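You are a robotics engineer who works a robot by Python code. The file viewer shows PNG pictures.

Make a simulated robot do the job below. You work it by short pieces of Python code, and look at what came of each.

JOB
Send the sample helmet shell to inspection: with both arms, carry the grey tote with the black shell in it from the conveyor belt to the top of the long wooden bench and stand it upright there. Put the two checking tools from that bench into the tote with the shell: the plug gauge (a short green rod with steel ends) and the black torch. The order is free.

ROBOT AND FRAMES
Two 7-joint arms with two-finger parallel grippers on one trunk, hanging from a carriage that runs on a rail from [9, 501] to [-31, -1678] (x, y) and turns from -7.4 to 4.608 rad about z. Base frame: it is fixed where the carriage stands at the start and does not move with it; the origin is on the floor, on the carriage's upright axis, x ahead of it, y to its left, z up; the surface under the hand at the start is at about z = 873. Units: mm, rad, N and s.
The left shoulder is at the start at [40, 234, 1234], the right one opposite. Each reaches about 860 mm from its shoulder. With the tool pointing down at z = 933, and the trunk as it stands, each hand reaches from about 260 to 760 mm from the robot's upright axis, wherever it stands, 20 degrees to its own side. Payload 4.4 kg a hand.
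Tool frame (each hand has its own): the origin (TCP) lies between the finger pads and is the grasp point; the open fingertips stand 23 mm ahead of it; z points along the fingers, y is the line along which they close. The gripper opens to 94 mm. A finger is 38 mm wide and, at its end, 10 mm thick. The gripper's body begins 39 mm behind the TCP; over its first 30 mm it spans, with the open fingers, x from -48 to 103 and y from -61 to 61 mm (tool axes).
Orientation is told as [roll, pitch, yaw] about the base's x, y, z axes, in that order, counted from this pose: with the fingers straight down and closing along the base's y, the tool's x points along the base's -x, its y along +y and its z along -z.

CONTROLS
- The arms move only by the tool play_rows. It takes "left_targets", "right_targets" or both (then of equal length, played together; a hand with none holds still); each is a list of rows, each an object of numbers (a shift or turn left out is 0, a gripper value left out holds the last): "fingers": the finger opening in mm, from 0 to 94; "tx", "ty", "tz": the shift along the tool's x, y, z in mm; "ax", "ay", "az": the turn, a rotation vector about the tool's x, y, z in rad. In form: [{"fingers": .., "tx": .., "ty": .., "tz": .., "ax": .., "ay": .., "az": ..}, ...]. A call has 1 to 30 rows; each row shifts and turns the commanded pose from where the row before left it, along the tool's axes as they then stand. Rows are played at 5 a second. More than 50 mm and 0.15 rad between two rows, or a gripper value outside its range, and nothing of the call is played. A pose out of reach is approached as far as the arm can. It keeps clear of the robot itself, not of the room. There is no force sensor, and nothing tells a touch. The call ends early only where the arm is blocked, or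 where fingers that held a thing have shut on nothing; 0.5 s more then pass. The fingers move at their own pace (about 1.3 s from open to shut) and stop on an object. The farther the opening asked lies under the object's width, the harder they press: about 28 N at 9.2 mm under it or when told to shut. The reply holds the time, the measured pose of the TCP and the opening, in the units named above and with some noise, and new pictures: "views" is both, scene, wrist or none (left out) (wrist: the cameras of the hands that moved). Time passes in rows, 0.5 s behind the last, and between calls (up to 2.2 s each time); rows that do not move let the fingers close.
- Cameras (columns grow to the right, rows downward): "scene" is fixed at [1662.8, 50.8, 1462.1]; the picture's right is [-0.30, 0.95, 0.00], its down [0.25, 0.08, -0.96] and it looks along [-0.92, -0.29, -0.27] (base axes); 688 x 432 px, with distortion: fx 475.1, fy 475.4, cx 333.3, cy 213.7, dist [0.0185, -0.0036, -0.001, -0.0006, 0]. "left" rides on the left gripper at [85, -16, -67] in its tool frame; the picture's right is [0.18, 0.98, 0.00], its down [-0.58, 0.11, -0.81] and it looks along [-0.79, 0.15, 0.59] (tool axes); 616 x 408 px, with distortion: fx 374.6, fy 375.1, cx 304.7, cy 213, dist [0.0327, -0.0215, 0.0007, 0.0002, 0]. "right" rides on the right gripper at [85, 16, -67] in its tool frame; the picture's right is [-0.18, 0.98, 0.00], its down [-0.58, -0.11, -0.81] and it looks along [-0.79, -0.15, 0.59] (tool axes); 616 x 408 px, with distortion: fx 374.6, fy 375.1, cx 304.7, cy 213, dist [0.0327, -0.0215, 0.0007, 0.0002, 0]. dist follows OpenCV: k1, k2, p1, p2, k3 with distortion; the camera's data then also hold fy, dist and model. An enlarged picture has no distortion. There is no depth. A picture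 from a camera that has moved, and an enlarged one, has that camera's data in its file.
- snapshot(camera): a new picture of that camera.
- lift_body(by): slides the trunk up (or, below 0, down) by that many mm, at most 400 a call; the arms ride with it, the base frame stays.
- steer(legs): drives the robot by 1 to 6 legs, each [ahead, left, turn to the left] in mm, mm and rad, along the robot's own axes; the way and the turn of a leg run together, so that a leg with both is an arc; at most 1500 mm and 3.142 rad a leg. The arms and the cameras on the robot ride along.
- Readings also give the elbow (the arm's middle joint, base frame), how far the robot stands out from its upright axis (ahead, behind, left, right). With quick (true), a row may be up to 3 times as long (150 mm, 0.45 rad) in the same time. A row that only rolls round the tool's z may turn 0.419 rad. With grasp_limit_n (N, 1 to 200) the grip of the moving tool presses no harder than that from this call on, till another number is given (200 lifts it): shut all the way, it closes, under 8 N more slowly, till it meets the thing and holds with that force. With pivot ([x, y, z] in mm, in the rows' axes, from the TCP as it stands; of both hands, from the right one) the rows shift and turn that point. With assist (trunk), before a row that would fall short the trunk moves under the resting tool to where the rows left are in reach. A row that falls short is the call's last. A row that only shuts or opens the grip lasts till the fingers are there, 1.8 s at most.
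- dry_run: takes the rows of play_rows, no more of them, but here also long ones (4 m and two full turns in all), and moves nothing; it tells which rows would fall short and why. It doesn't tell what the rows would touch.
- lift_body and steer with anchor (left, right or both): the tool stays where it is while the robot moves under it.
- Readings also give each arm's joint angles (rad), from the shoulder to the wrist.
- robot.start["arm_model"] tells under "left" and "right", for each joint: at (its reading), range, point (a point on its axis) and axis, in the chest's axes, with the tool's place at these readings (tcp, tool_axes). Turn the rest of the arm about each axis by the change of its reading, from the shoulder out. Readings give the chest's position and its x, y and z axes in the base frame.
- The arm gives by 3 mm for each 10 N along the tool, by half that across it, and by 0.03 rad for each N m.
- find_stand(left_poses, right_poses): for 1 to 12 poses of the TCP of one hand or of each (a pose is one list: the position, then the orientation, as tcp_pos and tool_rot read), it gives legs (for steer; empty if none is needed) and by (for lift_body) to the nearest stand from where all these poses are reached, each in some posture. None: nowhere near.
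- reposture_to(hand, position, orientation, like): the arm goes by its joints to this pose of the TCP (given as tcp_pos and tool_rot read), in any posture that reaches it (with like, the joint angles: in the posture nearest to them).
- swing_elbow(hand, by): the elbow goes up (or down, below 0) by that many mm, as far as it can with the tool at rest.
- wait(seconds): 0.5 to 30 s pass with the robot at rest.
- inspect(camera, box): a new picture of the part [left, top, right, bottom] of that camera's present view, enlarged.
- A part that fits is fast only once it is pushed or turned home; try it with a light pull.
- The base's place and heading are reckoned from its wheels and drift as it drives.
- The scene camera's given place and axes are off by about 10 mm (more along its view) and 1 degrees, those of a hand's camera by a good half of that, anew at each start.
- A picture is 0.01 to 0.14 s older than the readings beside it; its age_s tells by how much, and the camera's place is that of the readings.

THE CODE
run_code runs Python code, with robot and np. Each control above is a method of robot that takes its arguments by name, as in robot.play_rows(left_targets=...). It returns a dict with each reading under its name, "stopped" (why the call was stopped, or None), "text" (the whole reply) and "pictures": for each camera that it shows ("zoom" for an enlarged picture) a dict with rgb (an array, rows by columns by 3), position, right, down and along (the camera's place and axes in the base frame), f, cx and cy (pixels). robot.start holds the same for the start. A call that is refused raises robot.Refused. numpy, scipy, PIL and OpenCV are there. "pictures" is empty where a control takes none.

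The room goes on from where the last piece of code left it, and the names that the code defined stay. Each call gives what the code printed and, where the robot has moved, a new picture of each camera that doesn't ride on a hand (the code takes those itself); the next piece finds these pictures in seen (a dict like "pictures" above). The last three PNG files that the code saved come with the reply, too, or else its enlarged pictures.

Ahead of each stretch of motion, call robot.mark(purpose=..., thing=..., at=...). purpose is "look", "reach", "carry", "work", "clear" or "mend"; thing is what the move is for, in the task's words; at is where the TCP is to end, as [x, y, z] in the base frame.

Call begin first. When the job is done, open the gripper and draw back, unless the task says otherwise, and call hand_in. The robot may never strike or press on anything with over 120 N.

Request:
begin()

```text
The code runs in /workdir/runs/start0.
time: 0.0
left_tcp_pos: [577.2, 226.3, 1374.3]
left_tool_rot: [0.001, -0.001, 0.0]
left_finger_gap: 93.9
left_joint angles: [2.042, 0.534, -1.492, 1.18, -1.295, 2.011, -2.416]
left_elbow: [341.4, 398.2, 1388.9]
right_tcp_pos: [572.6, -274.4, 1374.6]
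right_tool_rot: [-0.001, 0.001, -0.002]
right_finger_gap: 94.1
right_joint angles: [2.068, 0.618, -1.539, 1.201, -1.288, 2.011, -2.489]
right_elbow: [322.0, -424.7, 1388.7]
trunk travel left (down, up): [-371.0, 399.0]
robot x, y, heading: [-1.8, -1.8, 0.002]
stands out: [634.0, 94.0, 471.0, 497.0]
chest position: [-0.5, -0.9, 1234.4]
chest axes: [[1.0, 0.0, 0.0], [0.0, 1.0, 0.0], [0.0, 0.0, 1.0]]
at 0 s; pictures: scene
```

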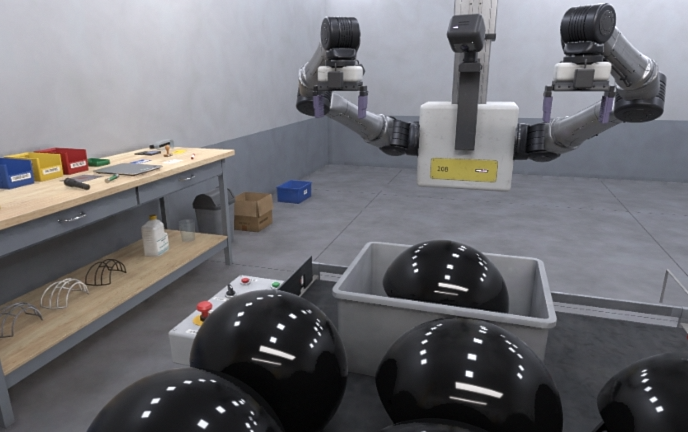

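```python
import json, cv2
from PIL import Image
print({k:v for k,v in robot.start.items() if k not in('pictures',)})
P={}
for c in ['scene','left','right']:
    r=robot.snapshot(camera=c)
    p=r['pictures'][c]; P[c]=p
    print(c,{k:v for k,v in p.items() if k!='rgb'})
    Image.fromarray(p['rgb']).resize((p['rgb'].shape[1]*2,p['rgb'].shape[0]*2),Image.LANCZOS).save(c+'.png')
print(r['text'])
```

```text
{'stopped': None, 'text': 'time: 0.0\nleft_tcp_pos: [577.2, 226.3, 1374.3]\nleft_tool_rot: [0.001, -0.001, 0.0]\nleft_finger_gap: 93.9\nleft_joint angles: [2.042, 0.534, -1.492, 1.18, -1.295, 2.011, -2.416]\nleft_elbow: [341.4, 398.2, 1388.9]\nright_tcp_pos: [572.6, -274.4, 1374.6]\nright_tool_rot: [-0.001, 0.001, -0.002]\nright_finger_gap: 94.1\nright_joint angles: [2.068, 0.618, -1.539, 1.201, -1.288, 2.011, -2.489]\nright_elbow: [322.0, -424.7, 1388.7]\ntrunk travel left (down, up): [-371.0, 399.0]\nrobot x, y, heading: [-1.8, -1.8, 0.002]\nstands out: [634.0, 94.0, 471.0, 497.0]\nchest position: [-0.5, -0.9, 1234.4]\nchest axes: [[1.0, 0.0, 0.0], [0.0, 1.0, 0.0], [0.0, 0.0, 1.0]]', 'time': 0.0, 'left_tcp_pos': [577.2, 226.3, 1374.3], 'left_tool_rot': [0.001, -0.001, 0.0], 'left_finger_gap': 93.9, 'left_joint angles': [2.042, 0.534, -1.492, 1.18, -1.295, 2.011, -2.416], 'left_elbow': [341.4, 398.2, 1388.9], 'right_tcp_pos': [572.6, -274.4, 1374.6], 'right_tool_rot': [-0.001, 0.001, -0.002], 'right_finger_gap': 94.1, 'right_joint angles': [2.068, 0.618, -1.539, 1.201, -1.288, 2.011, -2.489], 'right_elbow': [322.0, -424.7, 1388.7], 'trunk travel left (down, up)': [-371.0, 399.0], 'robot x, y, heading': [-1.8, -1.8, 0.002], 'stands out': [634.0, 94.0, 471.0, 497.0], 'chest position': [-0.5, -0.9, 1234.4], 'chest axes': [[1.0, 0.0, 0.0], [0.0, 1.0, 0.0], [0.0, 0.0, 1.0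]], 'arm_model': {'left': {'at': [2.04134, 0.53355, -1.49313, 1.18002, -1.29416, 2.00992, -2.41606], 'range': [[-1.15192, 2.96706], [-0.40143, 2.56563], [-2.56563, 2.56563], [0.03491, 2.51327], [-2.86234, 2.86234], [-2.00713, 2.00713], [-3.00197, 3.00197]], 'point': [[40.0, 161.4, 0.0], [40.0, 234.4, 0.0], [126.2, 291.5, 43.9], [340.4, 398.0, 155.5], [428.3, 360.4, 207.6], [578.2, 227.6, 301.7], [578.2, 227.6, 246.7]], 'axis': [[0.0, -1.0, 0.0], [-0.4533, 0.0, 0.8913], [-0.7674, -0.5086, -0.3903], [0.4872, -0.0669, -0.8707], [-0.6777, 0.6, -0.4252], [0.663, 0.7487, -0.0002], [0.0001, 0.0002, 1.0]], 'slides': [False, False, False, False, False, False, False], 'tcp': [578.2, 227.6, 139.7], 'tool_axes': [[-1.0, -0.0008, 0.0001], [-0.0008, 1.0, -0.0002], [-0.0001, -0.0002, -1.0]]}, 'right': {'at': [2.06909, 0.61854, -1.53886, 1.20061, -1.28788, 2.00992, -2.48919], 'range': [[-1.15192, 2.96706], [-0.40143, 2.56563], [-2.56563, 2.56563], [0.03491, 2.51327], [-2.86234, 2.86234], [-2.00713, 2.00713], [-3.00197, 3.00197]], 'point': [[40.0, -161.4, 0.0], [40.0, -234.3, 0.0], [120.4, -299.5, 43.8], [323.5, -426.0, 155.4], [413.7, -394.9, 207.6], [572.9, -273.3, 301.7], [572.9, -273.3, 246.7]], 'axis': [[0.0, -1.0, 0.0], [0.4779, 0.0, -0.8784], [0.7157, -0.5798, 0.3894], [-0.4939, -0.026, 0.8691], [0.7193, 0.5494, 0.4252], [-0.607, 0.7947, 0.0], [0.0, 0.0, -1.0]], 'slides': [False, False, False, False, False, False, False], 'tcp': [572.9, -273.3, 139.7], 'tool_axes': [[-1.0, 0.0002, 0.0], [0.0002, 1.0, 0.0], [0.0, 0.0, -1.0]]}}}
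scene {'position': array([1662.8,   50.8, 1462.1]), 'right': array([-0.3009,  0.9536,  0.    ]), 'down': array([ 0.2543,  0.0802, -0.9638]), 'along': array([-0.9191, -0.29  , -0.2667]), 'f': 475.1, 'cx': 333.3, 'cy': 213.7, 'fy': 475.4, 'dist': array([ 0.0185, -0.0036, -0.001 , -0.0006,  0.    ]), 'model': 'radial', 'age_s': 0.042}
left {'position': array([ 492.6,  212.5, 1440.9]), 'right': array([-1.856e-01,  9.827e-01,  3.000e-04]), 'down': array([0.5815, 0.1095, 0.8061]), 'along': array([ 0.792 ,  0.1498, -0.5917]), 'f': 374.6, 'cx': 304.7, 'cy': 213.0, 'fy': 375.1, 'dist': array([ 0.0327, -0.0215,  0.0007,  0.0002,  0.    ]), 'model': 'radial', 'age_s': 0.024}
right {'position': array([ 487.6, -258.3, 1441.3]), 'right': array([1.846e-01, 9.828e-01, 4.000e-04]), 'down': array([ 0.5805, -0.1093,  0.8069]), 'along': array([ 0.7931, -0.1487, -0.5907]), 'f': 374.6, 'cx': 304.7, 'cy': 213.0, 'fy': 375.1, 'dist': array([ 0.0327, -0.0215,  0.0007,  0.0002,  0.    ]), 'model': 'radial', 'age_s': 0.023}
taken
at 0 s; pictures: scene.png, left.png, right.png
```

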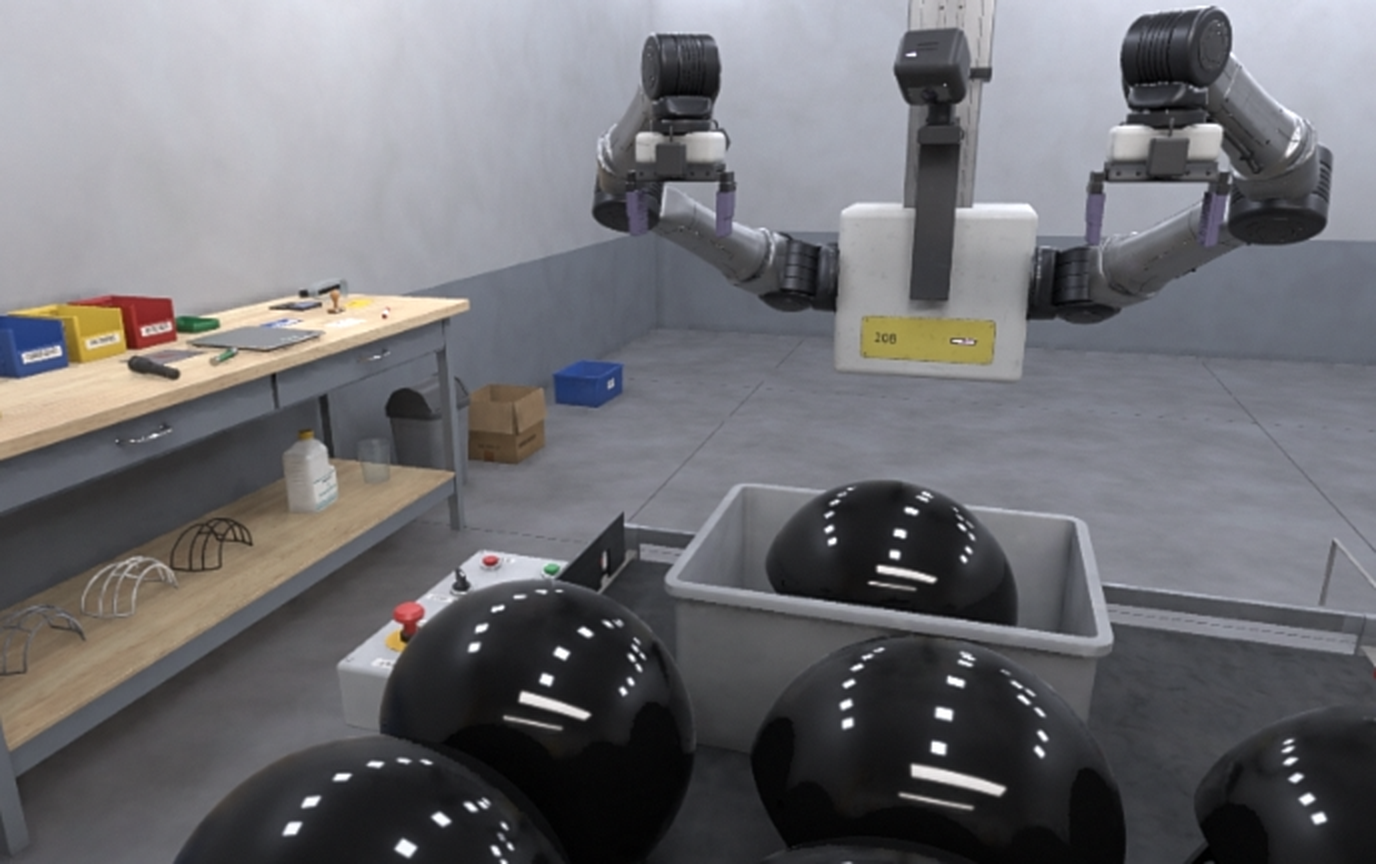

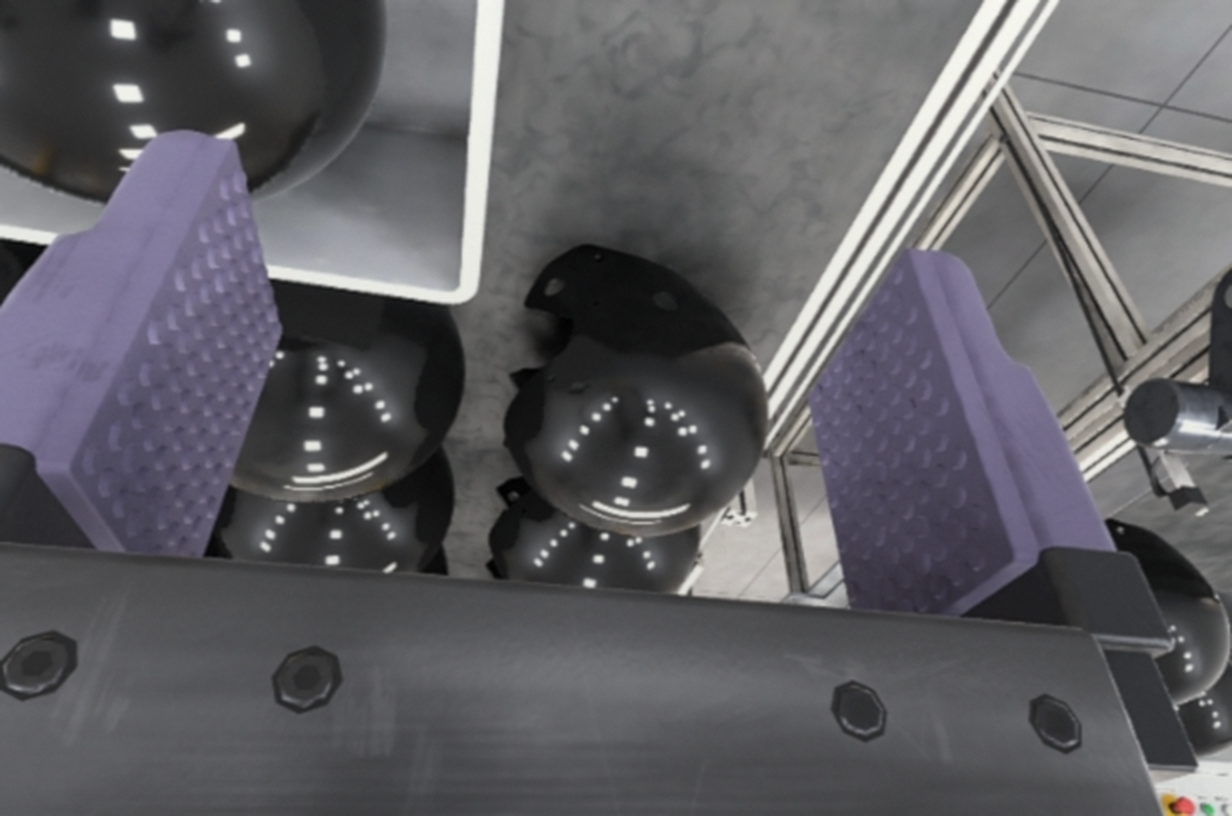

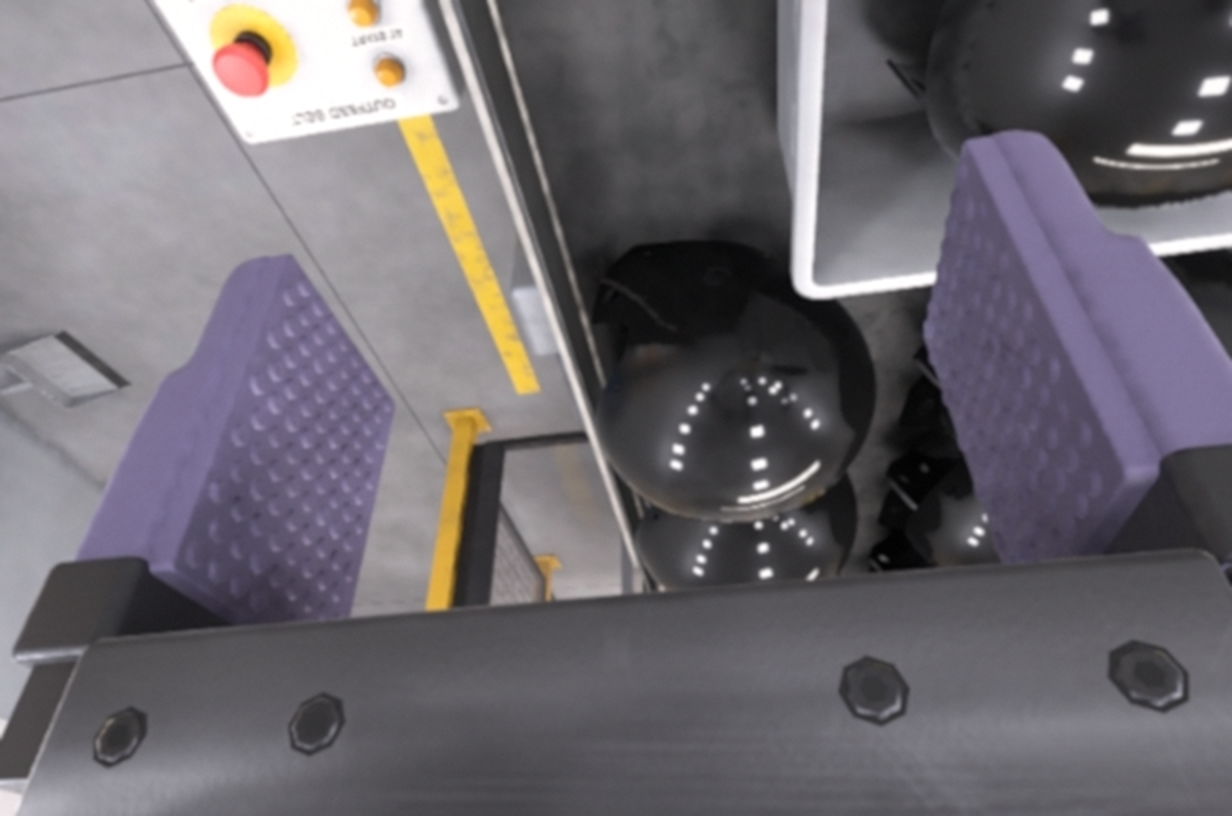

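```python
def zoom(cam,box,name):
    r=robot.inspect(camera=cam,box=box)
    p=r['pictures']['zoom']
    Image.fromarray(p['rgb']).save(name+'.png')
    print(name,p['rgb'].shape,{k:(np.round(v,4).tolist() if k not in('model',) else v) for k,v in p.items() if k!='rgb'})
    return p
Z={}
Z['tote']=zoom('scene',[310,215,580,385],'tote')
Z['bench']=zoom('scene',[0,110,250,270],'bench')
Z['tools']=zoom('scene',[40,145,170,215],'tools')
```

```text
tote (433, 688, 3) {'position': [1662.8, 50.8, 1462.1], 'right': [-0.3009, 0.9536, 0.0], 'down': [0.2543, 0.0802, -0.9638], 'along': [-0.9191, -0.29, -0.2667], 'f': 1212.8, 'cx': 59.9, 'cy': -3.4, 'age_s': 0.042}
bench (433, 688, 3) {'position': [1662.8, 50.8, 1462.1], 'right': [-0.3009, 0.9536, 0.0], 'down': [0.2543, 0.0802, -0.9638], 'along': [-0.9191, -0.29, -0.2667], 'f': 1289.7, 'cx': 904.9, 'cy': 280.5, 'age_s': 0.042}
tools (433, 688, 3) {'position': [1662.8, 50.8, 1462.1], 'right': [-0.3009, 0.9536, 0.0], 'down': [0.2543, 0.0802, -0.9638], 'along': [-0.9191, -0.29, -0.2667], 'f': 2546.6, 'cx': 1560.5, 'cy': 395.7, 'age_s': 0.042}
at 0 s; pictures: tote.png, bench.png, tools.png
```

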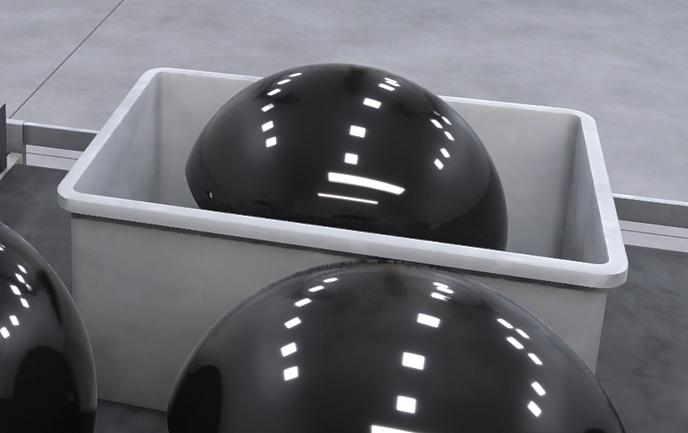

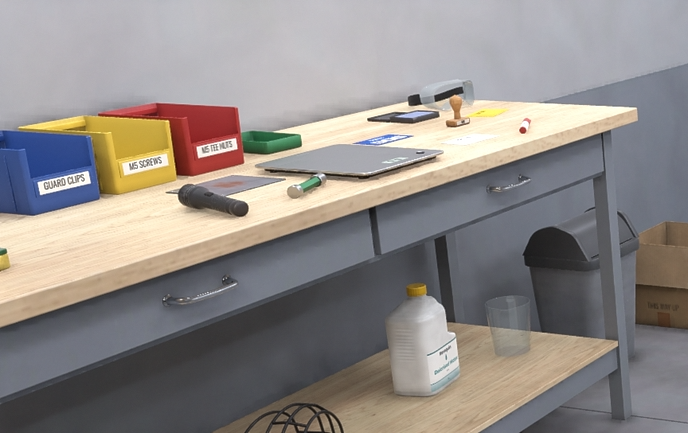

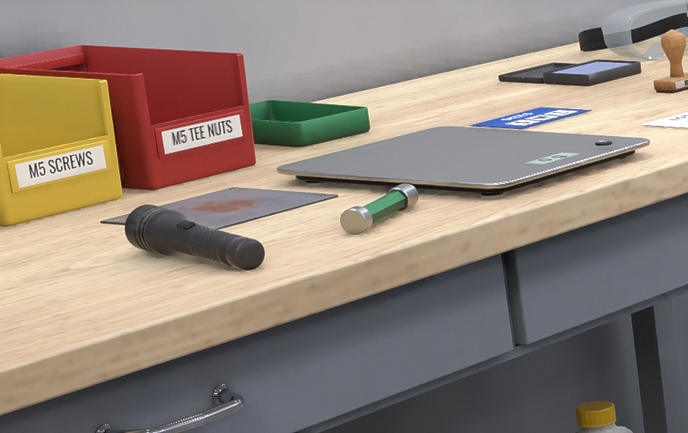

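```python
Z['lc']=zoom('left',[130,0,330,170],'lc')
Z['rc']=zoom('right',[330,0,530,170],'rc')
Z['benchL']=zoom('scene',[0,140,130,432],'benchL')
```

```text
lc (411, 616, 3) {'position': [492.6, 212.5, 1440.9], 'right': [-0.1856, 0.9827, 0.0003], 'down': [0.5815, 0.1095, 0.8061], 'along': [0.792, 0.1498, -0.5917], 'f': 912.9, 'cx': 488.6, 'cy': 514.7, 'age_s': 0.024}
rc (411, 616, 3) {'position': [487.6, -258.3, 1441.3], 'right': [0.1846, 0.9828, 0.0004], 'down': [0.5805, -0.1093, 0.8069], 'along': [0.7931, -0.1487, -0.5907], 'f': 912.4, 'cx': 5.5, 'cy': 514.4, 'age_s': 0.023}
benchL (433, 688, 3) {'position': [1662.8, 50.8, 1462.1], 'right': [-0.3009, 0.9536, 0.0], 'down': [0.2543, 0.0802, -0.9638], 'along': [-0.9191, -0.29, -0.2667], 'f': 709.1, 'cx': 529.8, 'cy': 109.1, 'age_s': 0.042}
at 0 s; pictures: lc.png, rc.png, benchL.png
```

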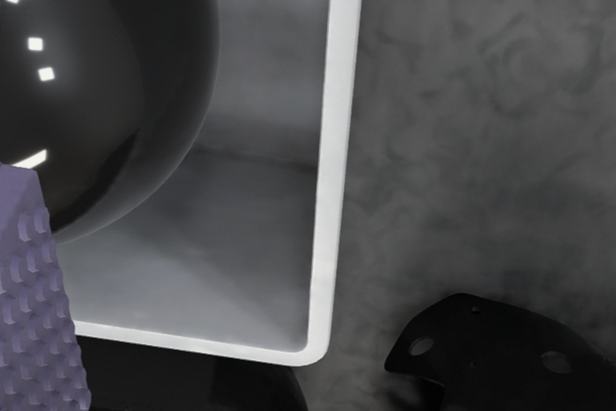

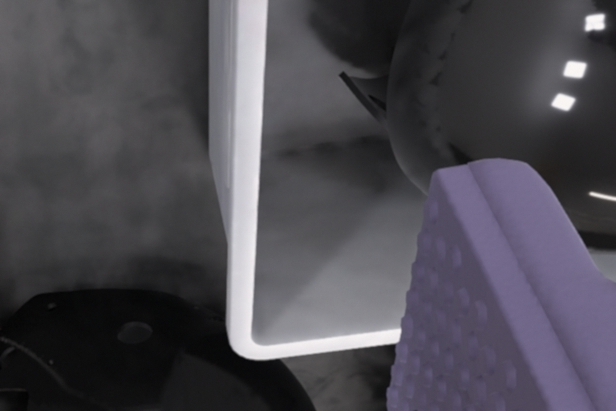

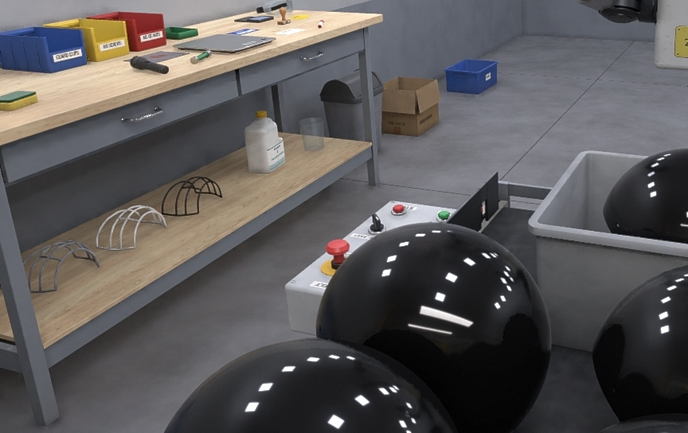

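```python
def ray(p,u,v):
    if 'dist' in p and p.get('dist') is not None:
        K=np.array([[p['f'],0,p['cx']],[0,p.get('fy',p['f']),p['cy']],[0,0,1]])
        x,y=cv2.undistortPoints(np.array([[[u,v]]],float),K,np.array(p['dist'],float))[0,0]
    else:
        x=(u-p['cx'])/p['f'];y=(v-p['cy'])/p['f']
    d=np.array(p['along'])+x*np.array(p['right'])+y*np.array(p['down'])
    return np.array(p['position'],float),d/np.linalg.norm(d)
def onz(p,u,v,z):
    o,d=ray(p,u,v); return o+d*(z-o[2])/d[2]
def tri(*rs):
    A=np.zeros((3,3));b=np.zeros(3)
    for o,d in rs:
        M=np.eye(3)-np.outer(d,d);A+=M;b+=M@o
    X=np.linalg.solve(A,b)
    return X,[round(float(np.linalg.norm(np.cross(X-o,d))),1) for o,d in rs]
def proj(p,X):
    X=np.atleast_2d(np.array(X,float))-p['position']
    c=np.stack([X@p['right'],X@p['down'],X@p['along']],1)
    if 'dist' in p and p.get('dist') is not None:
        K=np.array([[p['f'],0,p['cx']],[0,p.get('fy',p['f']),p['cy']],[0,0,1]])
        return cv2.projectPoints(c,np.zeros(3),np.zeros(3),K,np.array(p['dist'],float))[0][:,0]
    return np.stack([p['cx']+p['f']*c[:,0]/c[:,2],p['cy']+p['f']*c[:,1]/c[:,2]],1)
np.set_printoptions(precision=1,suppress=True)
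# inner far corners
print('far left inner',tri(ray(Z['tote'],609,265),ray(Z['lc'],306,353)))
print('far right inner',tri(ray(Z['tote'],73,191),ray(Z['rc'],252,346)))
for z in (1030,1040,1050,1060):
    print(z,[onz(Z['tote'],*q,z) for q in [(609,265),(73,191),(158,72),(582,115)]])
    print('  L',[onz(Z['lc'],*q,z) for q in [(306,353),(329,0),(361,0),(331,340)]])
    print('  R',[onz(Z['rc'],*q,z) for q in [(252,346),(268,0),(238,0),(230,335)]])
print('legs',onz(Z['benchL'],47,423,0),onz(Z['benchL'],376,185,0),onz(Z['bench'],625,419,0))
for z in (850,880,900,920,950):
    print(z,'corner',onz(Z['bench'],637,108,z),'edge',onz(Z['bench'],0,303,z),'torch',onz(Z['tools'],150,228,z+18),onz(Z['tools'],248,254,z+14),'gauge',onz(Z['tools'],354,221,z+12),onz(Z['tools'],405,196,z+12))
```

```text
far left inner (array([ 855.2,  179.6, 1074.1]), [0.1, 0.1])
far right inner (array([ 852.6, -192.4, 1075.1]), [2.0, 2.0])
1030 [array([ 763.4,  194.4, 1030. ]), array([ 758.4, -223. , 1030. ]), array([ 435.6, -224.2, 1030. ]), array([ 436.6,  204.5, 1030. ])]
  L [array([ 898.8,  175.5, 1030. ]), array([ 687.6,  179.6, 1030. ]), array([ 685.1,  193.1, 1030. ]), array([ 885.2,  190. , 1030. ])]
  R [array([ 896.8, -182.1, 1030. ]), array([ 691.7, -181.3, 1030. ]), array([ 689.4, -194. , 1030. ]), array([ 885.2, -195.4, 1030. ])]
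1040 [array([ 784.2,  191.1, 1040. ]), array([ 779.3, -216.6, 1040. ]), array([ 464. , -217.8, 1040. ]), array([ 465.,  201., 1040.])]
  L [array([ 888.9,  176.4, 1040. ]), array([ 682.9,  180.4, 1040. ]), array([ 680.4,  193.6, 1040. ]), array([ 875.6,  190.6, 1040. ])]
  R [array([ 886.9, -184. , 1040. ]), array([ 686.8, -183.2, 1040. ]), array([ 684.5, -195.6, 1040. ]), array([ 875.6, -196.9, 1040. ])]
1050 [array([ 805.1,  187.7, 1050. ]), array([ 800.2, -210.3, 1050. ]), array([ 492.4, -211.5, 1050. ]), array([ 493.4,  197.4, 1050. ])]
  L [array([ 879. ,  177.3, 1050. ]), array([ 678.1,  181.2, 1050. ]), array([ 675.7,  194.1, 1050. ]), array([ 866.1,  191.1, 1050. ])]
  R [array([ 876.9, -185.8, 1050. ]), array([ 681.8, -185.1, 1050. ]), array([ 679.5, -197.2, 1050. ]), array([ 865.9, -198.4, 1050. ])]
1060 [array([ 825.9,  184.4, 1060. ]), array([ 821.2, -204. , 1060. ]), array([ 520.8, -205.1, 1060. ]), array([ 521.8,  193.8, 1060. ])]
  L [array([ 869.1,  178.2, 1060. ]), array([ 673.4,  182. , 1060. ]), array([ 671. ,  194.6, 1060. ]), array([ 856.5,  191.7, 1060. ])]
  R [array([ 867. , -187.7, 1060. ]), array([ 676.9, -186.9, 1060. ]), array([ 674.6, -198.7, 1060. ]), array([ 856.2, -200. , 1060. ])]
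legs [  394.1 -1855.      0. ] [-1604.9 -1879.3    -0. ] [-1601.4 -1877.9     0. ]
850 corner [-2293.5 -2165.1   850. ] edge [  143.9 -2016.8   850. ] torch [ -585.7 -2356.4   868. ] [ -521.5 -2155.4   864. ] gauge [ -712.6 -2184.9   862. ] [ -857.  -2238.1   862. ]
880 corner [-2099.6 -2056.5   880. ] edge [  218.3 -1915.5   880. ] torch [ -472.2 -2234.8   898. ] [ -412.  -2044.7   894. ] gauge [ -593.9 -2073.2   892. ] [ -731.  -2123.7   892. ]
900 corner [-1970.4 -1984.1   900. ] edge [  267.9 -1847.9   900. ] torch [ -396.5 -2153.8   918. ] [ -338.9 -1970.9   914. ] gauge [ -514.7 -1998.7   912. ] [ -647.1 -2047.4   912. ]
920 corner [-1841.1 -1911.7   920. ] edge [  317.6 -1780.4   920. ] torch [ -320.8 -2072.8   938. ] [ -265.9 -1897.2   934. ] gauge [ -435.6 -1924.1   932. ] [ -563.1 -1971.1   932. ]
950 corner [-1647.2 -1803.    950. ] edge [  392. -1679.   950.] torch [ -207.3 -1951.2   968. ] [ -156.3 -1786.5   964. ] gauge [ -316.8 -1812.4   962. ] [ -437.1 -1856.7   962. ]
at 0 s; pictures: none, as the robot has not moved
```

```python
Z['b2']=zoom('scene',[0,130,60,260],'b2')
Z['gl']=zoom('scene',[520,0,680,135],'gl')
Z['gr']=zoom('scene',[280,5,420,130],'gr')
```

```text
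b2 (433, 688, 3) {'position': [1662.8, 50.8, 1462.1], 'right': [-0.3009, 0.9536, 0.0], 'down': [0.2543, 0.0802, -0.9638], 'along': [-0.9191, -0.29, -0.2667], 'f': 1594.3, 'cx': 1191.1, 'cy': 278.1, 'age_s': 0.042}
gl (433, 688, 3) {'position': [1662.8, 50.8, 1462.1], 'right': [-0.3009, 0.9536, 0.0], 'down': [0.2543, 0.0802, -0.9638], 'along': [-0.9191, -0.29, -0.2667], 'f': 1532.8, 'cx': -457.3, 'cy': 683.8, 'age_s': 0.042}
gr (433, 688, 3) {'position': [1662.8, 50.8, 1462.1], 'right': [-0.3009, 0.9536, 0.0], 'down': [0.2543, 0.0802, -0.9638], 'along': [-0.9191, -0.29, -0.2667], 'f': 1658.6, 'cx': 285.7, 'cy': 724.5, 'age_s': 0.042}
at 0 s; pictures: b2.png, gl.png, gr.png
```

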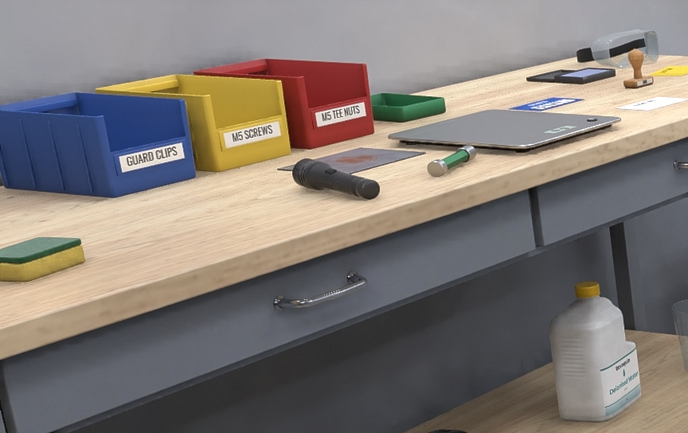

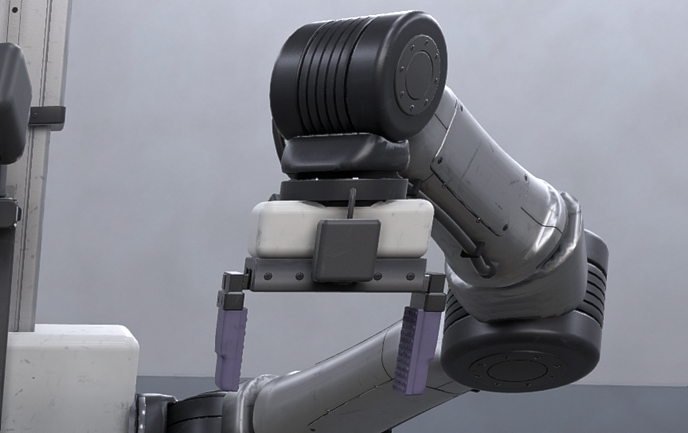

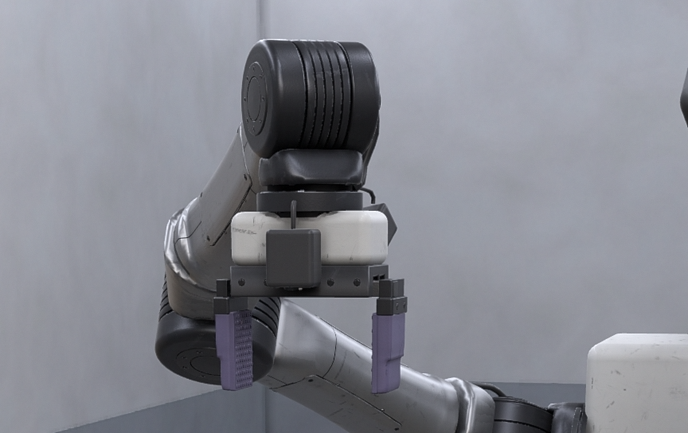

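```python
for nm,t in (('gl',[577.5,226.6,1374.2]),('gr',[572.5,-274.3,1374.3])):
    im=Z[nm]['rgb'].copy()
    im=cv2.resize(im,None,fx=2,fy=2,interpolation=cv2.INTER_CUBIC)
    for sy in(-1,1):
        for dy in (47,57):
            for dx in(-19,19):
                q=proj(Z[nm],np.array(t)+[dx,sy*dy,-23])[0]
                cv2.circle(im,tuple(np.round(q*2+.5).astype(int).tolist()),2,(255,0,0),-1)
        print(nm,sy,proj(Z[nm],np.array(t)+[0,sy*52,-23]))
    Image.fromarray(cv2.resize(im[500:866,350:950],None,fx=2,fy=2)).save(nm+'.png')
Z['wide']=zoom('scene',[0,0,400,432],'wide')
```

```text
gl -1 [[230.3 437.6]]
gl 1 [[410.  443.2]]
gr -1 [[239.9 432.7]]
gr 1 [[386.7 437.3]]
wide (433, 688, 3) {'position': [1662.8, 50.8, 1462.1], 'right': [-0.3009, 0.9536, 0.0], 'down': [0.2543, 0.0802, -0.9638], 'along': [-0.9191, -0.29, -0.2667], 'f': 478.4, 'cx': 357.4, 'cy': 213.9, 'age_s': 0.042}
at 0 s; pictures: gl.png, gr.png, wide.png
```

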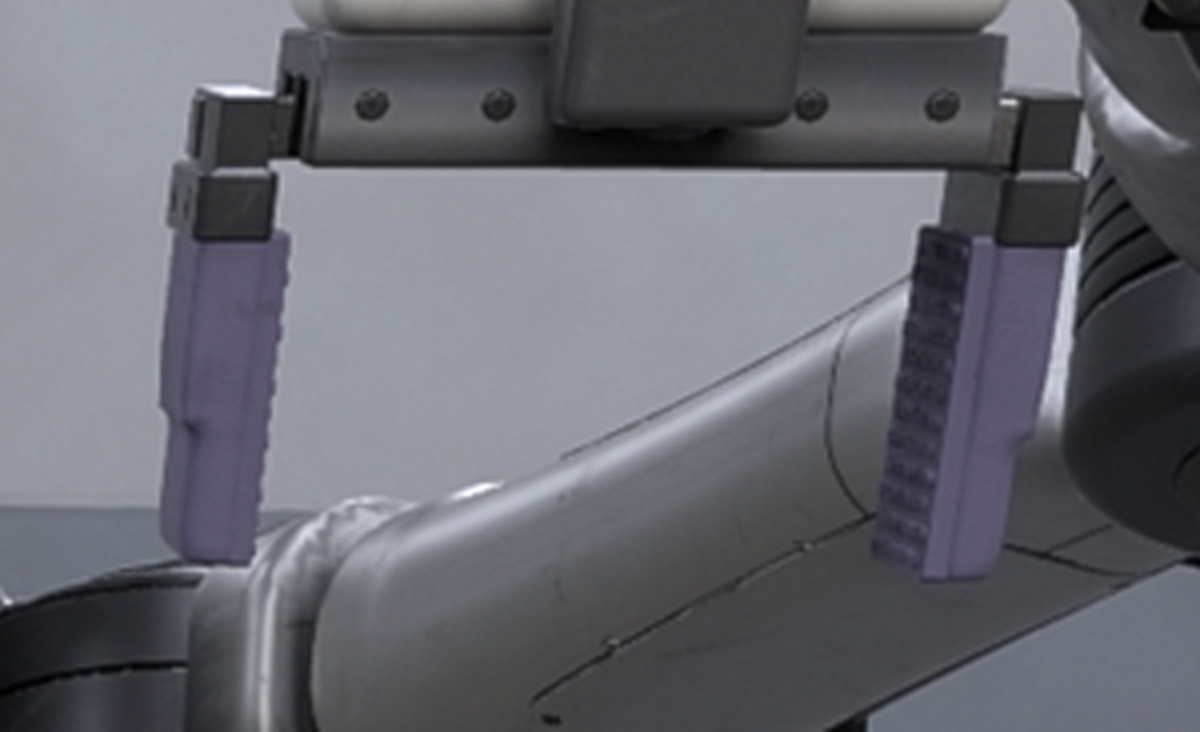

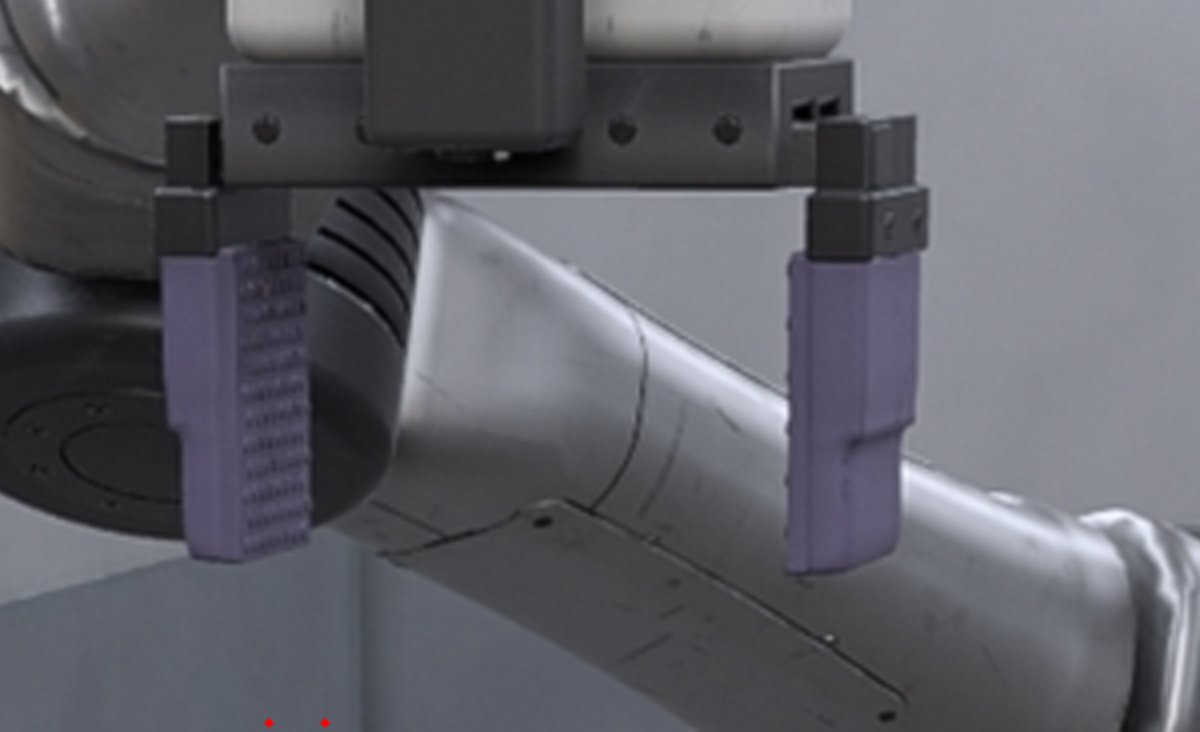

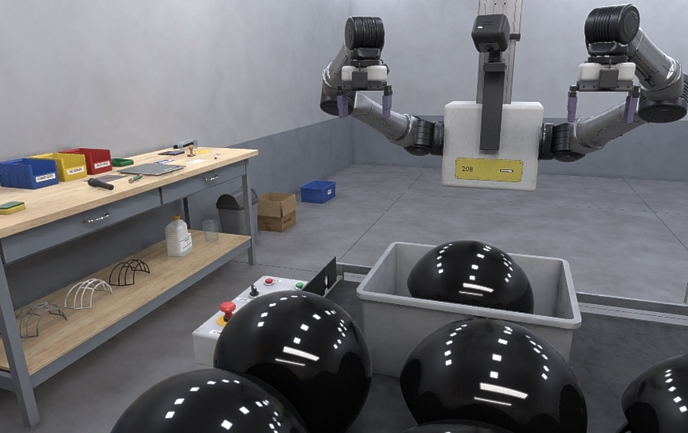

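```python
Z['room']=zoom('scene',[200,90,420,230],'room')
Z['room2']=zoom('scene',[480,100,688,330],'room2')
Z['leg']=zoom('scene',[0,220,120,432],'leg')
```

```text
room (433, 688, 3) {'position': [1662.8, 50.8, 1462.1], 'right': [-0.3009, 0.9536, 0.0], 'down': [0.2543, 0.0802, -0.9638], 'along': [-0.9191, -0.29, -0.2667], 'f': 1474.1, 'cx': 415.8, 'cy': 382.6, 'age_s': 0.042}
room2 (433, 688, 3) {'position': [1662.8, 50.8, 1462.1], 'right': [-0.3009, 0.9536, 0.0], 'down': [0.2543, 0.0802, -0.9638], 'along': [-0.9191, -0.29, -0.2667], 'f': 897.3, 'cx': 17.4, 'cy': 213.8, 'age_s': 0.042}
leg (433, 688, 3) {'position': [1662.8, 50.8, 1462.1], 'right': [-0.3009, 0.9536, 0.0], 'down': [0.2543, 0.0802, -0.9638], 'along': [-0.9191, -0.29, -0.2667], 'f': 977.2, 'cx': 730.0, 'cy': -13.1, 'age_s': 0.042}
at 0 s; pictures: room.png, room2.png, leg.png
```

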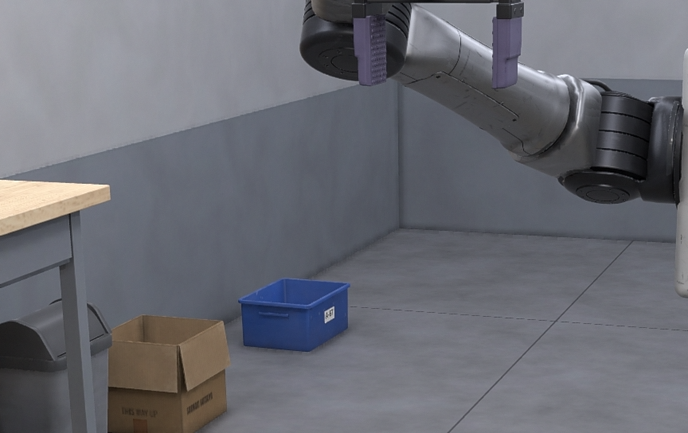

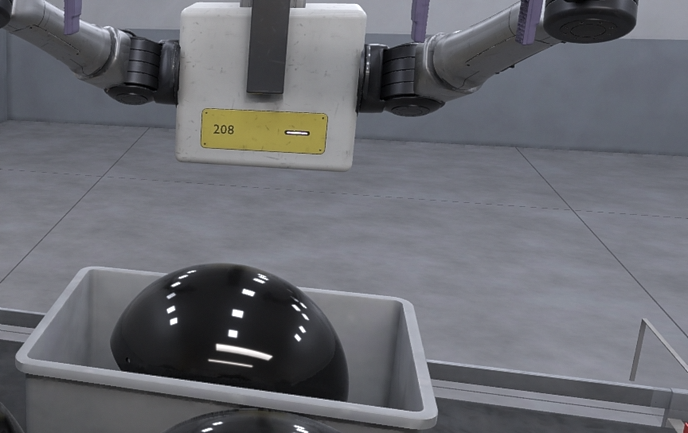

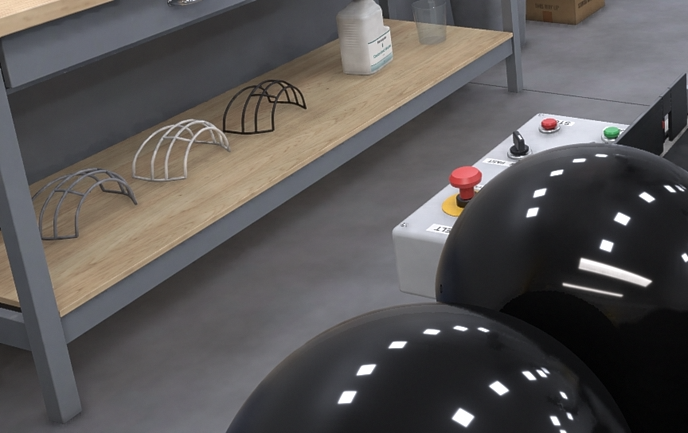

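```python
from scipy.spatial.transform import Rotation as Rot
from scipy.optimize import least_squares
from scipy.ndimage import map_coordinates
def edge(p,a,b,w=4,n=40,mode='step'):
    g=p['rgb'].astype(float); a=np.array(a,float);b=np.array(b,float)
    d=(b-a)/np.linalg.norm(b-a);nn=np.array([-d[1],d[0]]);pts=[]
    s=np.arange(-w,w+.01,.25)
    for t in np.linspace(0.02,0.98,n):
        c=a+(b-a)*t
        prof=np.mean([[map_coordinates(g[...,k],[(c+d*j)[1]+s*nn[1],(c+d*j)[0]+s*nn[0]],order=1,mode='nearest') for k in range(3)] for j in(-2,-1,0,1,2)],0)
        if mode=='step':
            gr=np.linalg.norm(np.gradient(prof,axis=1),axis=0)
        else:
            gr=-(prof.mean(0));gr-=np.median(gr)
        gr=np.convolve(gr,np.ones(5)/5,'same');i=np.argmax(gr)
        pts.append(c+nn*s[i])
    pts=np.array(pts)
    vx,vy,x0,y0=cv2.fitLine(pts.astype(np.float32),cv2.DIST_L1,0,.01,.01)[:,0]
    v=np.array([vx,vy]);o=np.array([x0,y0])
    return [o+v*((q-o)@v) for q in(a,b)]
def orth(p):
    M=np.array([p['right'],p['down'],p['along']]).T
    U,_,V=np.linalg.svd(M);return U@V
def corr(p,x):
    q=dict(p);M=orth(p)@Rot.from_rotvec(x[:3]).as_matrix()
    q['right'],q['down'],q['along']=M.T
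    q['position']=np.array(p['position'])+orth(p)@x[3:6]
    return q
L=[('wide',edge(Z['wide'],(225,147.5),(335,116)),'X'),
   ('room',edge(Z['room'],(20,174),(350,87)),'X'),
   ('room',edge(Z['room'],(452,429),(630,243),mode='l'),'X'),
   ('room2',edge(Z['room2'],(520,152),(685,335),mode='l'),'X'),
   ('room2',edge(Z['room2'],(2,281),(145,131),mode='l'),'X'),
   ('room2',edge(Z['room2'],(5,169),(680,218),mode='l'),'Y'),
   ('bench',edge(Z['bench'],(2,303),(630,110)),'B'),
   ('bench',edge(Z['bench'],(2,327),(630,123)),'B'),
   ('leg',edge(Z['leg'],(66,314),(508,39)),'B'),
   ('leg',edge(Z['leg'],(10,110),(78,400)),'Z'),
   ('room',edge(Z['room'],(80,220),(95,428)),'Z')]
for l in L:print(l)
pts=[('gl',[577.5,226.6-52,1351.2],(226.2,390.3)),('gl',[577.5,226.6+52,1351.2],(407.3,391.3)),('gr',[572.5,-274.3-52,1351.3],(237,387.5)),('gr',[572.5,-274.3+52,1351.3],(385.5,390.3))]
def res(x):
    r=[]
    for nm,X,uv in pts: r+=list((proj(corr(Z[nm],x),X)[0]-uv)/2.5)
    D={'X':[np.cos(x[6]),np.sin(x[6]),0],'Y':[-np.sin(x[6]),np.cos(x[6]),0],'B':[np.cos(x[7]),np.sin(x[7]),0],'Z':[0,0,1]}
    for nm,(a,b),k in L:
        c=corr(Z[nm],x);n=np.cross(ray(c,*a)[1],ray(c,*b)[1])
        r.append(n@D[k]*c['f']/0.7)
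    r+=list(x[:3]/0.02)+list(x[3:6]/[8,8,15])
    return np.array(r)
s=least_squares(res,np.zeros(8));XS=s.x
print(np.degrees(XS[:3]).round(2).tolist(),XS[3:6],np.degrees(XS[6:]).round(2).tolist());print(s.fun)
C={k:corr(v,XS) for k,v in Z.items() if k not in('lc','rc')}
print('far left inner',tri(ray(C['tote'],609,265),ray(Z['lc'],306,353)))
print('far right inner',tri(ray(C['tote'],73,191),ray(Z['rc'],252,346)))
print('legs',onz(C['leg'],63,423,0),onz(C['leg'],517,92,0),onz(C['bench'],625,419,0))
for z in (850,880,900,920,950):
    print(z,'corner',onz(C['bench'],637,108,z),'edge',onz(C['bench'],0,303,z),'torch',onz(C['tools'],150,228,z+18),onz(C['tools'],248,254,z+14),'gauge',onz(C['tools'],354,221,z+12),onz(C['tools'],405,196,z+12))
```

```text
('wide', [array([224.8, 146.6]), array([335.4, 117.4])], 'X')
('room', [array([ 19.7, 172.8]), array([349.8,  86.1])], 'X')
('room', [array([451.5, 428.5]), array([630., 243.])], 'X')
('room2', [array([519.8, 152.2]), array([685.5, 334.6])], 'X')
('room2', [array([  1.5, 280.5]), array([145.2, 131.2])], 'X')
('room2', [array([  5., 169.]), array([680.1, 217.3])], 'Y')
('bench', [array([  1.9, 302.7]), array([630. , 110.1])], 'B')
('bench', [array([  1.8, 326.3]), array([629.9, 122.7])], 'B')
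('leg', [array([ 65.7, 313.6]), array([507.7,  38.6])], 'B')
('leg', [array([  9.9, 110. ]), array([ 79.3, 399.7])], 'Z')
('room', [array([ 80.1, 220. ]), array([ 95.8, 427.9])], 'Z')
[-1.27, -0.02, 0.51] [ 0.1  6.  -5.4] [-0.95, -0.94]
[ 0.5 -0.6 -0.2  0.5  0.2  0.1 -0.5  0.2 -0.2 -0.   0.1 -0.   0.   0.1
  0.1  0.1 -0.1  0.  -0.1 -1.1 -0.   0.4  0.   0.7 -0.4]
far left inner (array([ 876.3,  179.8, 1053.2]), [2.2, 2.2])
far right inner (array([ 872.9, -188.2, 1054.6]), [1.6, 1.6])
legs [  466.2 -1806.8     0. ] [-1396.5 -1776.3    -0. ] [-1398.9 -1773.6     0. ]
850 corner [-1745.9 -1859.2   850. ] edge [  247.3 -1894.5   850. ] torch [ -382.9 -2150.4   868. ] [ -328.5 -1971.1   864. ] gauge [ -489.7 -1984.4   862. ] [ -609.9 -2022.1   862. ]
880 corner [-1577.3 -1764.8   880. ] edge [  317.5 -1798.4   880. ] torch [ -278.5 -2038.3   898. ] [ -227.6 -1868.9   894. ] gauge [ -381.  -1881.9   892. ] [ -495.2 -1917.6   892. ]
900 corner [-1464.9 -1701.9   900. ] edge [  364.2 -1734.3   900. ] torch [ -208.9 -1963.6   918. ] [ -160.3 -1800.7   914. ] gauge [ -308.5 -1813.5   912. ] [ -418.6 -1848.    912. ]
920 corner [-1352.6 -1639.    920. ] edge [  411.  -1670.2   920. ] torch [ -139.4 -1888.9   938. ] [  -93.  -1732.5   934. ] gauge [ -236.1 -1745.1   932. ] [ -342.1 -1778.3   932. ]
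950 corner [-1184.  -1544.6   950. ] edge [  481.2 -1574.1   950. ] torch [  -35.  -1776.8   968. ] [    7.9 -1630.3   964. ] gauge [ -127.4 -1642.5   962. ] [ -227.4 -1673.8   962. ]
at 0 s; pictures: none, as the robot has not moved
```

```python
def topview(p,z,xr,yr,s=1.0,grid=100):
    xs=np.arange(xr[0],xr[1],1/s);ys=np.arange(yr[1],yr[0],-1/s)
    X,Y=np.meshgrid(xs,ys)
    W=np.stack([X.ravel(),Y.ravel(),np.full(X.size,z)],1)-p['position']
    c=np.stack([W@p['right'],W@p['down'],W@p['along']],1)
    x=c[:,0]/c[:,2];y=c[:,1]/c[:,2]
    bad=c[:,2]<=0
    if p.get('dist') is not None:
        k1,k2,p1,p2,k3=p['dist'];r2=x*x+y*y;bad|=r2>1.5
        f=1+k1*r2+k2*r2*r2
        x,y=x*f+2*p1*x*y+p2*(r2+2*x*x),y*f+p1*(r2+2*y*y)+2*p2*x*y
    u=p['cx']+p['f']*x;v=p['cy']+p.get('fy',p['f'])*y;u[bad]=-10
    im=cv2.remap(p['rgb'],u.reshape(X.shape).astype(np.float32),v.reshape(X.shape).astype(np.float32),cv2.INTER_CUBIC)
    ov=im.copy()
    for gx in range(int(np.ceil(xr[0]/grid))*grid,int(xr[1]),grid):
        c_=int(round((gx-xr[0])*s));cv2.line(ov,(c_,0),(c_,im.shape[0]),(0,255,255),1)
    for gy in range(int(np.ceil(yr[0]/grid))*grid,int(yr[1]),grid):
        r_=int(round((yr[1]-gy)*s));cv2.line(ov,(0,r_),(im.shape[1],r_),(0,255,255),1)
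    im=cv2.addWeighted(im,.7,ov,.3,0)
    for gx in range(int(np.ceil(xr[0]/grid))*grid,int(xr[1]),grid):
        cv2.putText(im,str(gx),(int((gx-xr[0])*s)+2,12),0,.4,(255,0,0),1)
    for gy in range(int(np.ceil(yr[0]/grid))*grid,int(yr[1]),grid):
        cv2.putText(im,str(gy),(2,int((yr[1]-gy)*s)-2),0,.4,(255,0,0),1)
    return im
Image.fromarray(topview(C['b2'],885,(-900,600),(-2550,-1650),.9)).save('top1.png')
Image.fromarray(topview(C['tote'],1053,(500,950),(-260,260),1.6,50)).save('top2.png')
a=topview(P['left'],1053,(600,950),(-260,260),1.6,50);b=topview(P['right'],1053,(600,950),(-260,260),1.6,50)
Image.fromarray(np.hstack([a,b])).save('top3.png')
for nm,q in dict(sponge=[(85,263),(27,282),(0,280)],blue=[(196,180),(115,198),(5,187)],yellow=[(290,154),(220,171)],red=[(374,134),(310,149)],plate=[(278,170),(425,153),(365,148)],scale=[(400,145),(522,153),(610,128)]).items():
    print(nm,[onz(C['b2'],*u,885)[:2] for u in q])
```

```text
sponge [array([  182.3, -1943.9]), array([  269., -1934.]), array([  271.9, -1976.4])]
blue [array([ -235.4, -2224. ]), array([ -106.1, -2239.5]), array([ -115.3, -2479.9])]
yellow [array([ -434.2, -2237.9]), array([ -297.3, -2242.5])]
red [array([ -613.6, -2229. ]), array([ -476.7, -2237.5])]
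plate [array([ -328.9, -2154.4]), array([ -502.9, -2014.8]), array([ -509.1, -2149.2])]
scale [array([ -546.3, -2108.2]), array([ -547.3, -1850.7]), array([ -774.2, -1841.5])]
at 0 s; pictures: top1.png, top2.png, top3.png
```

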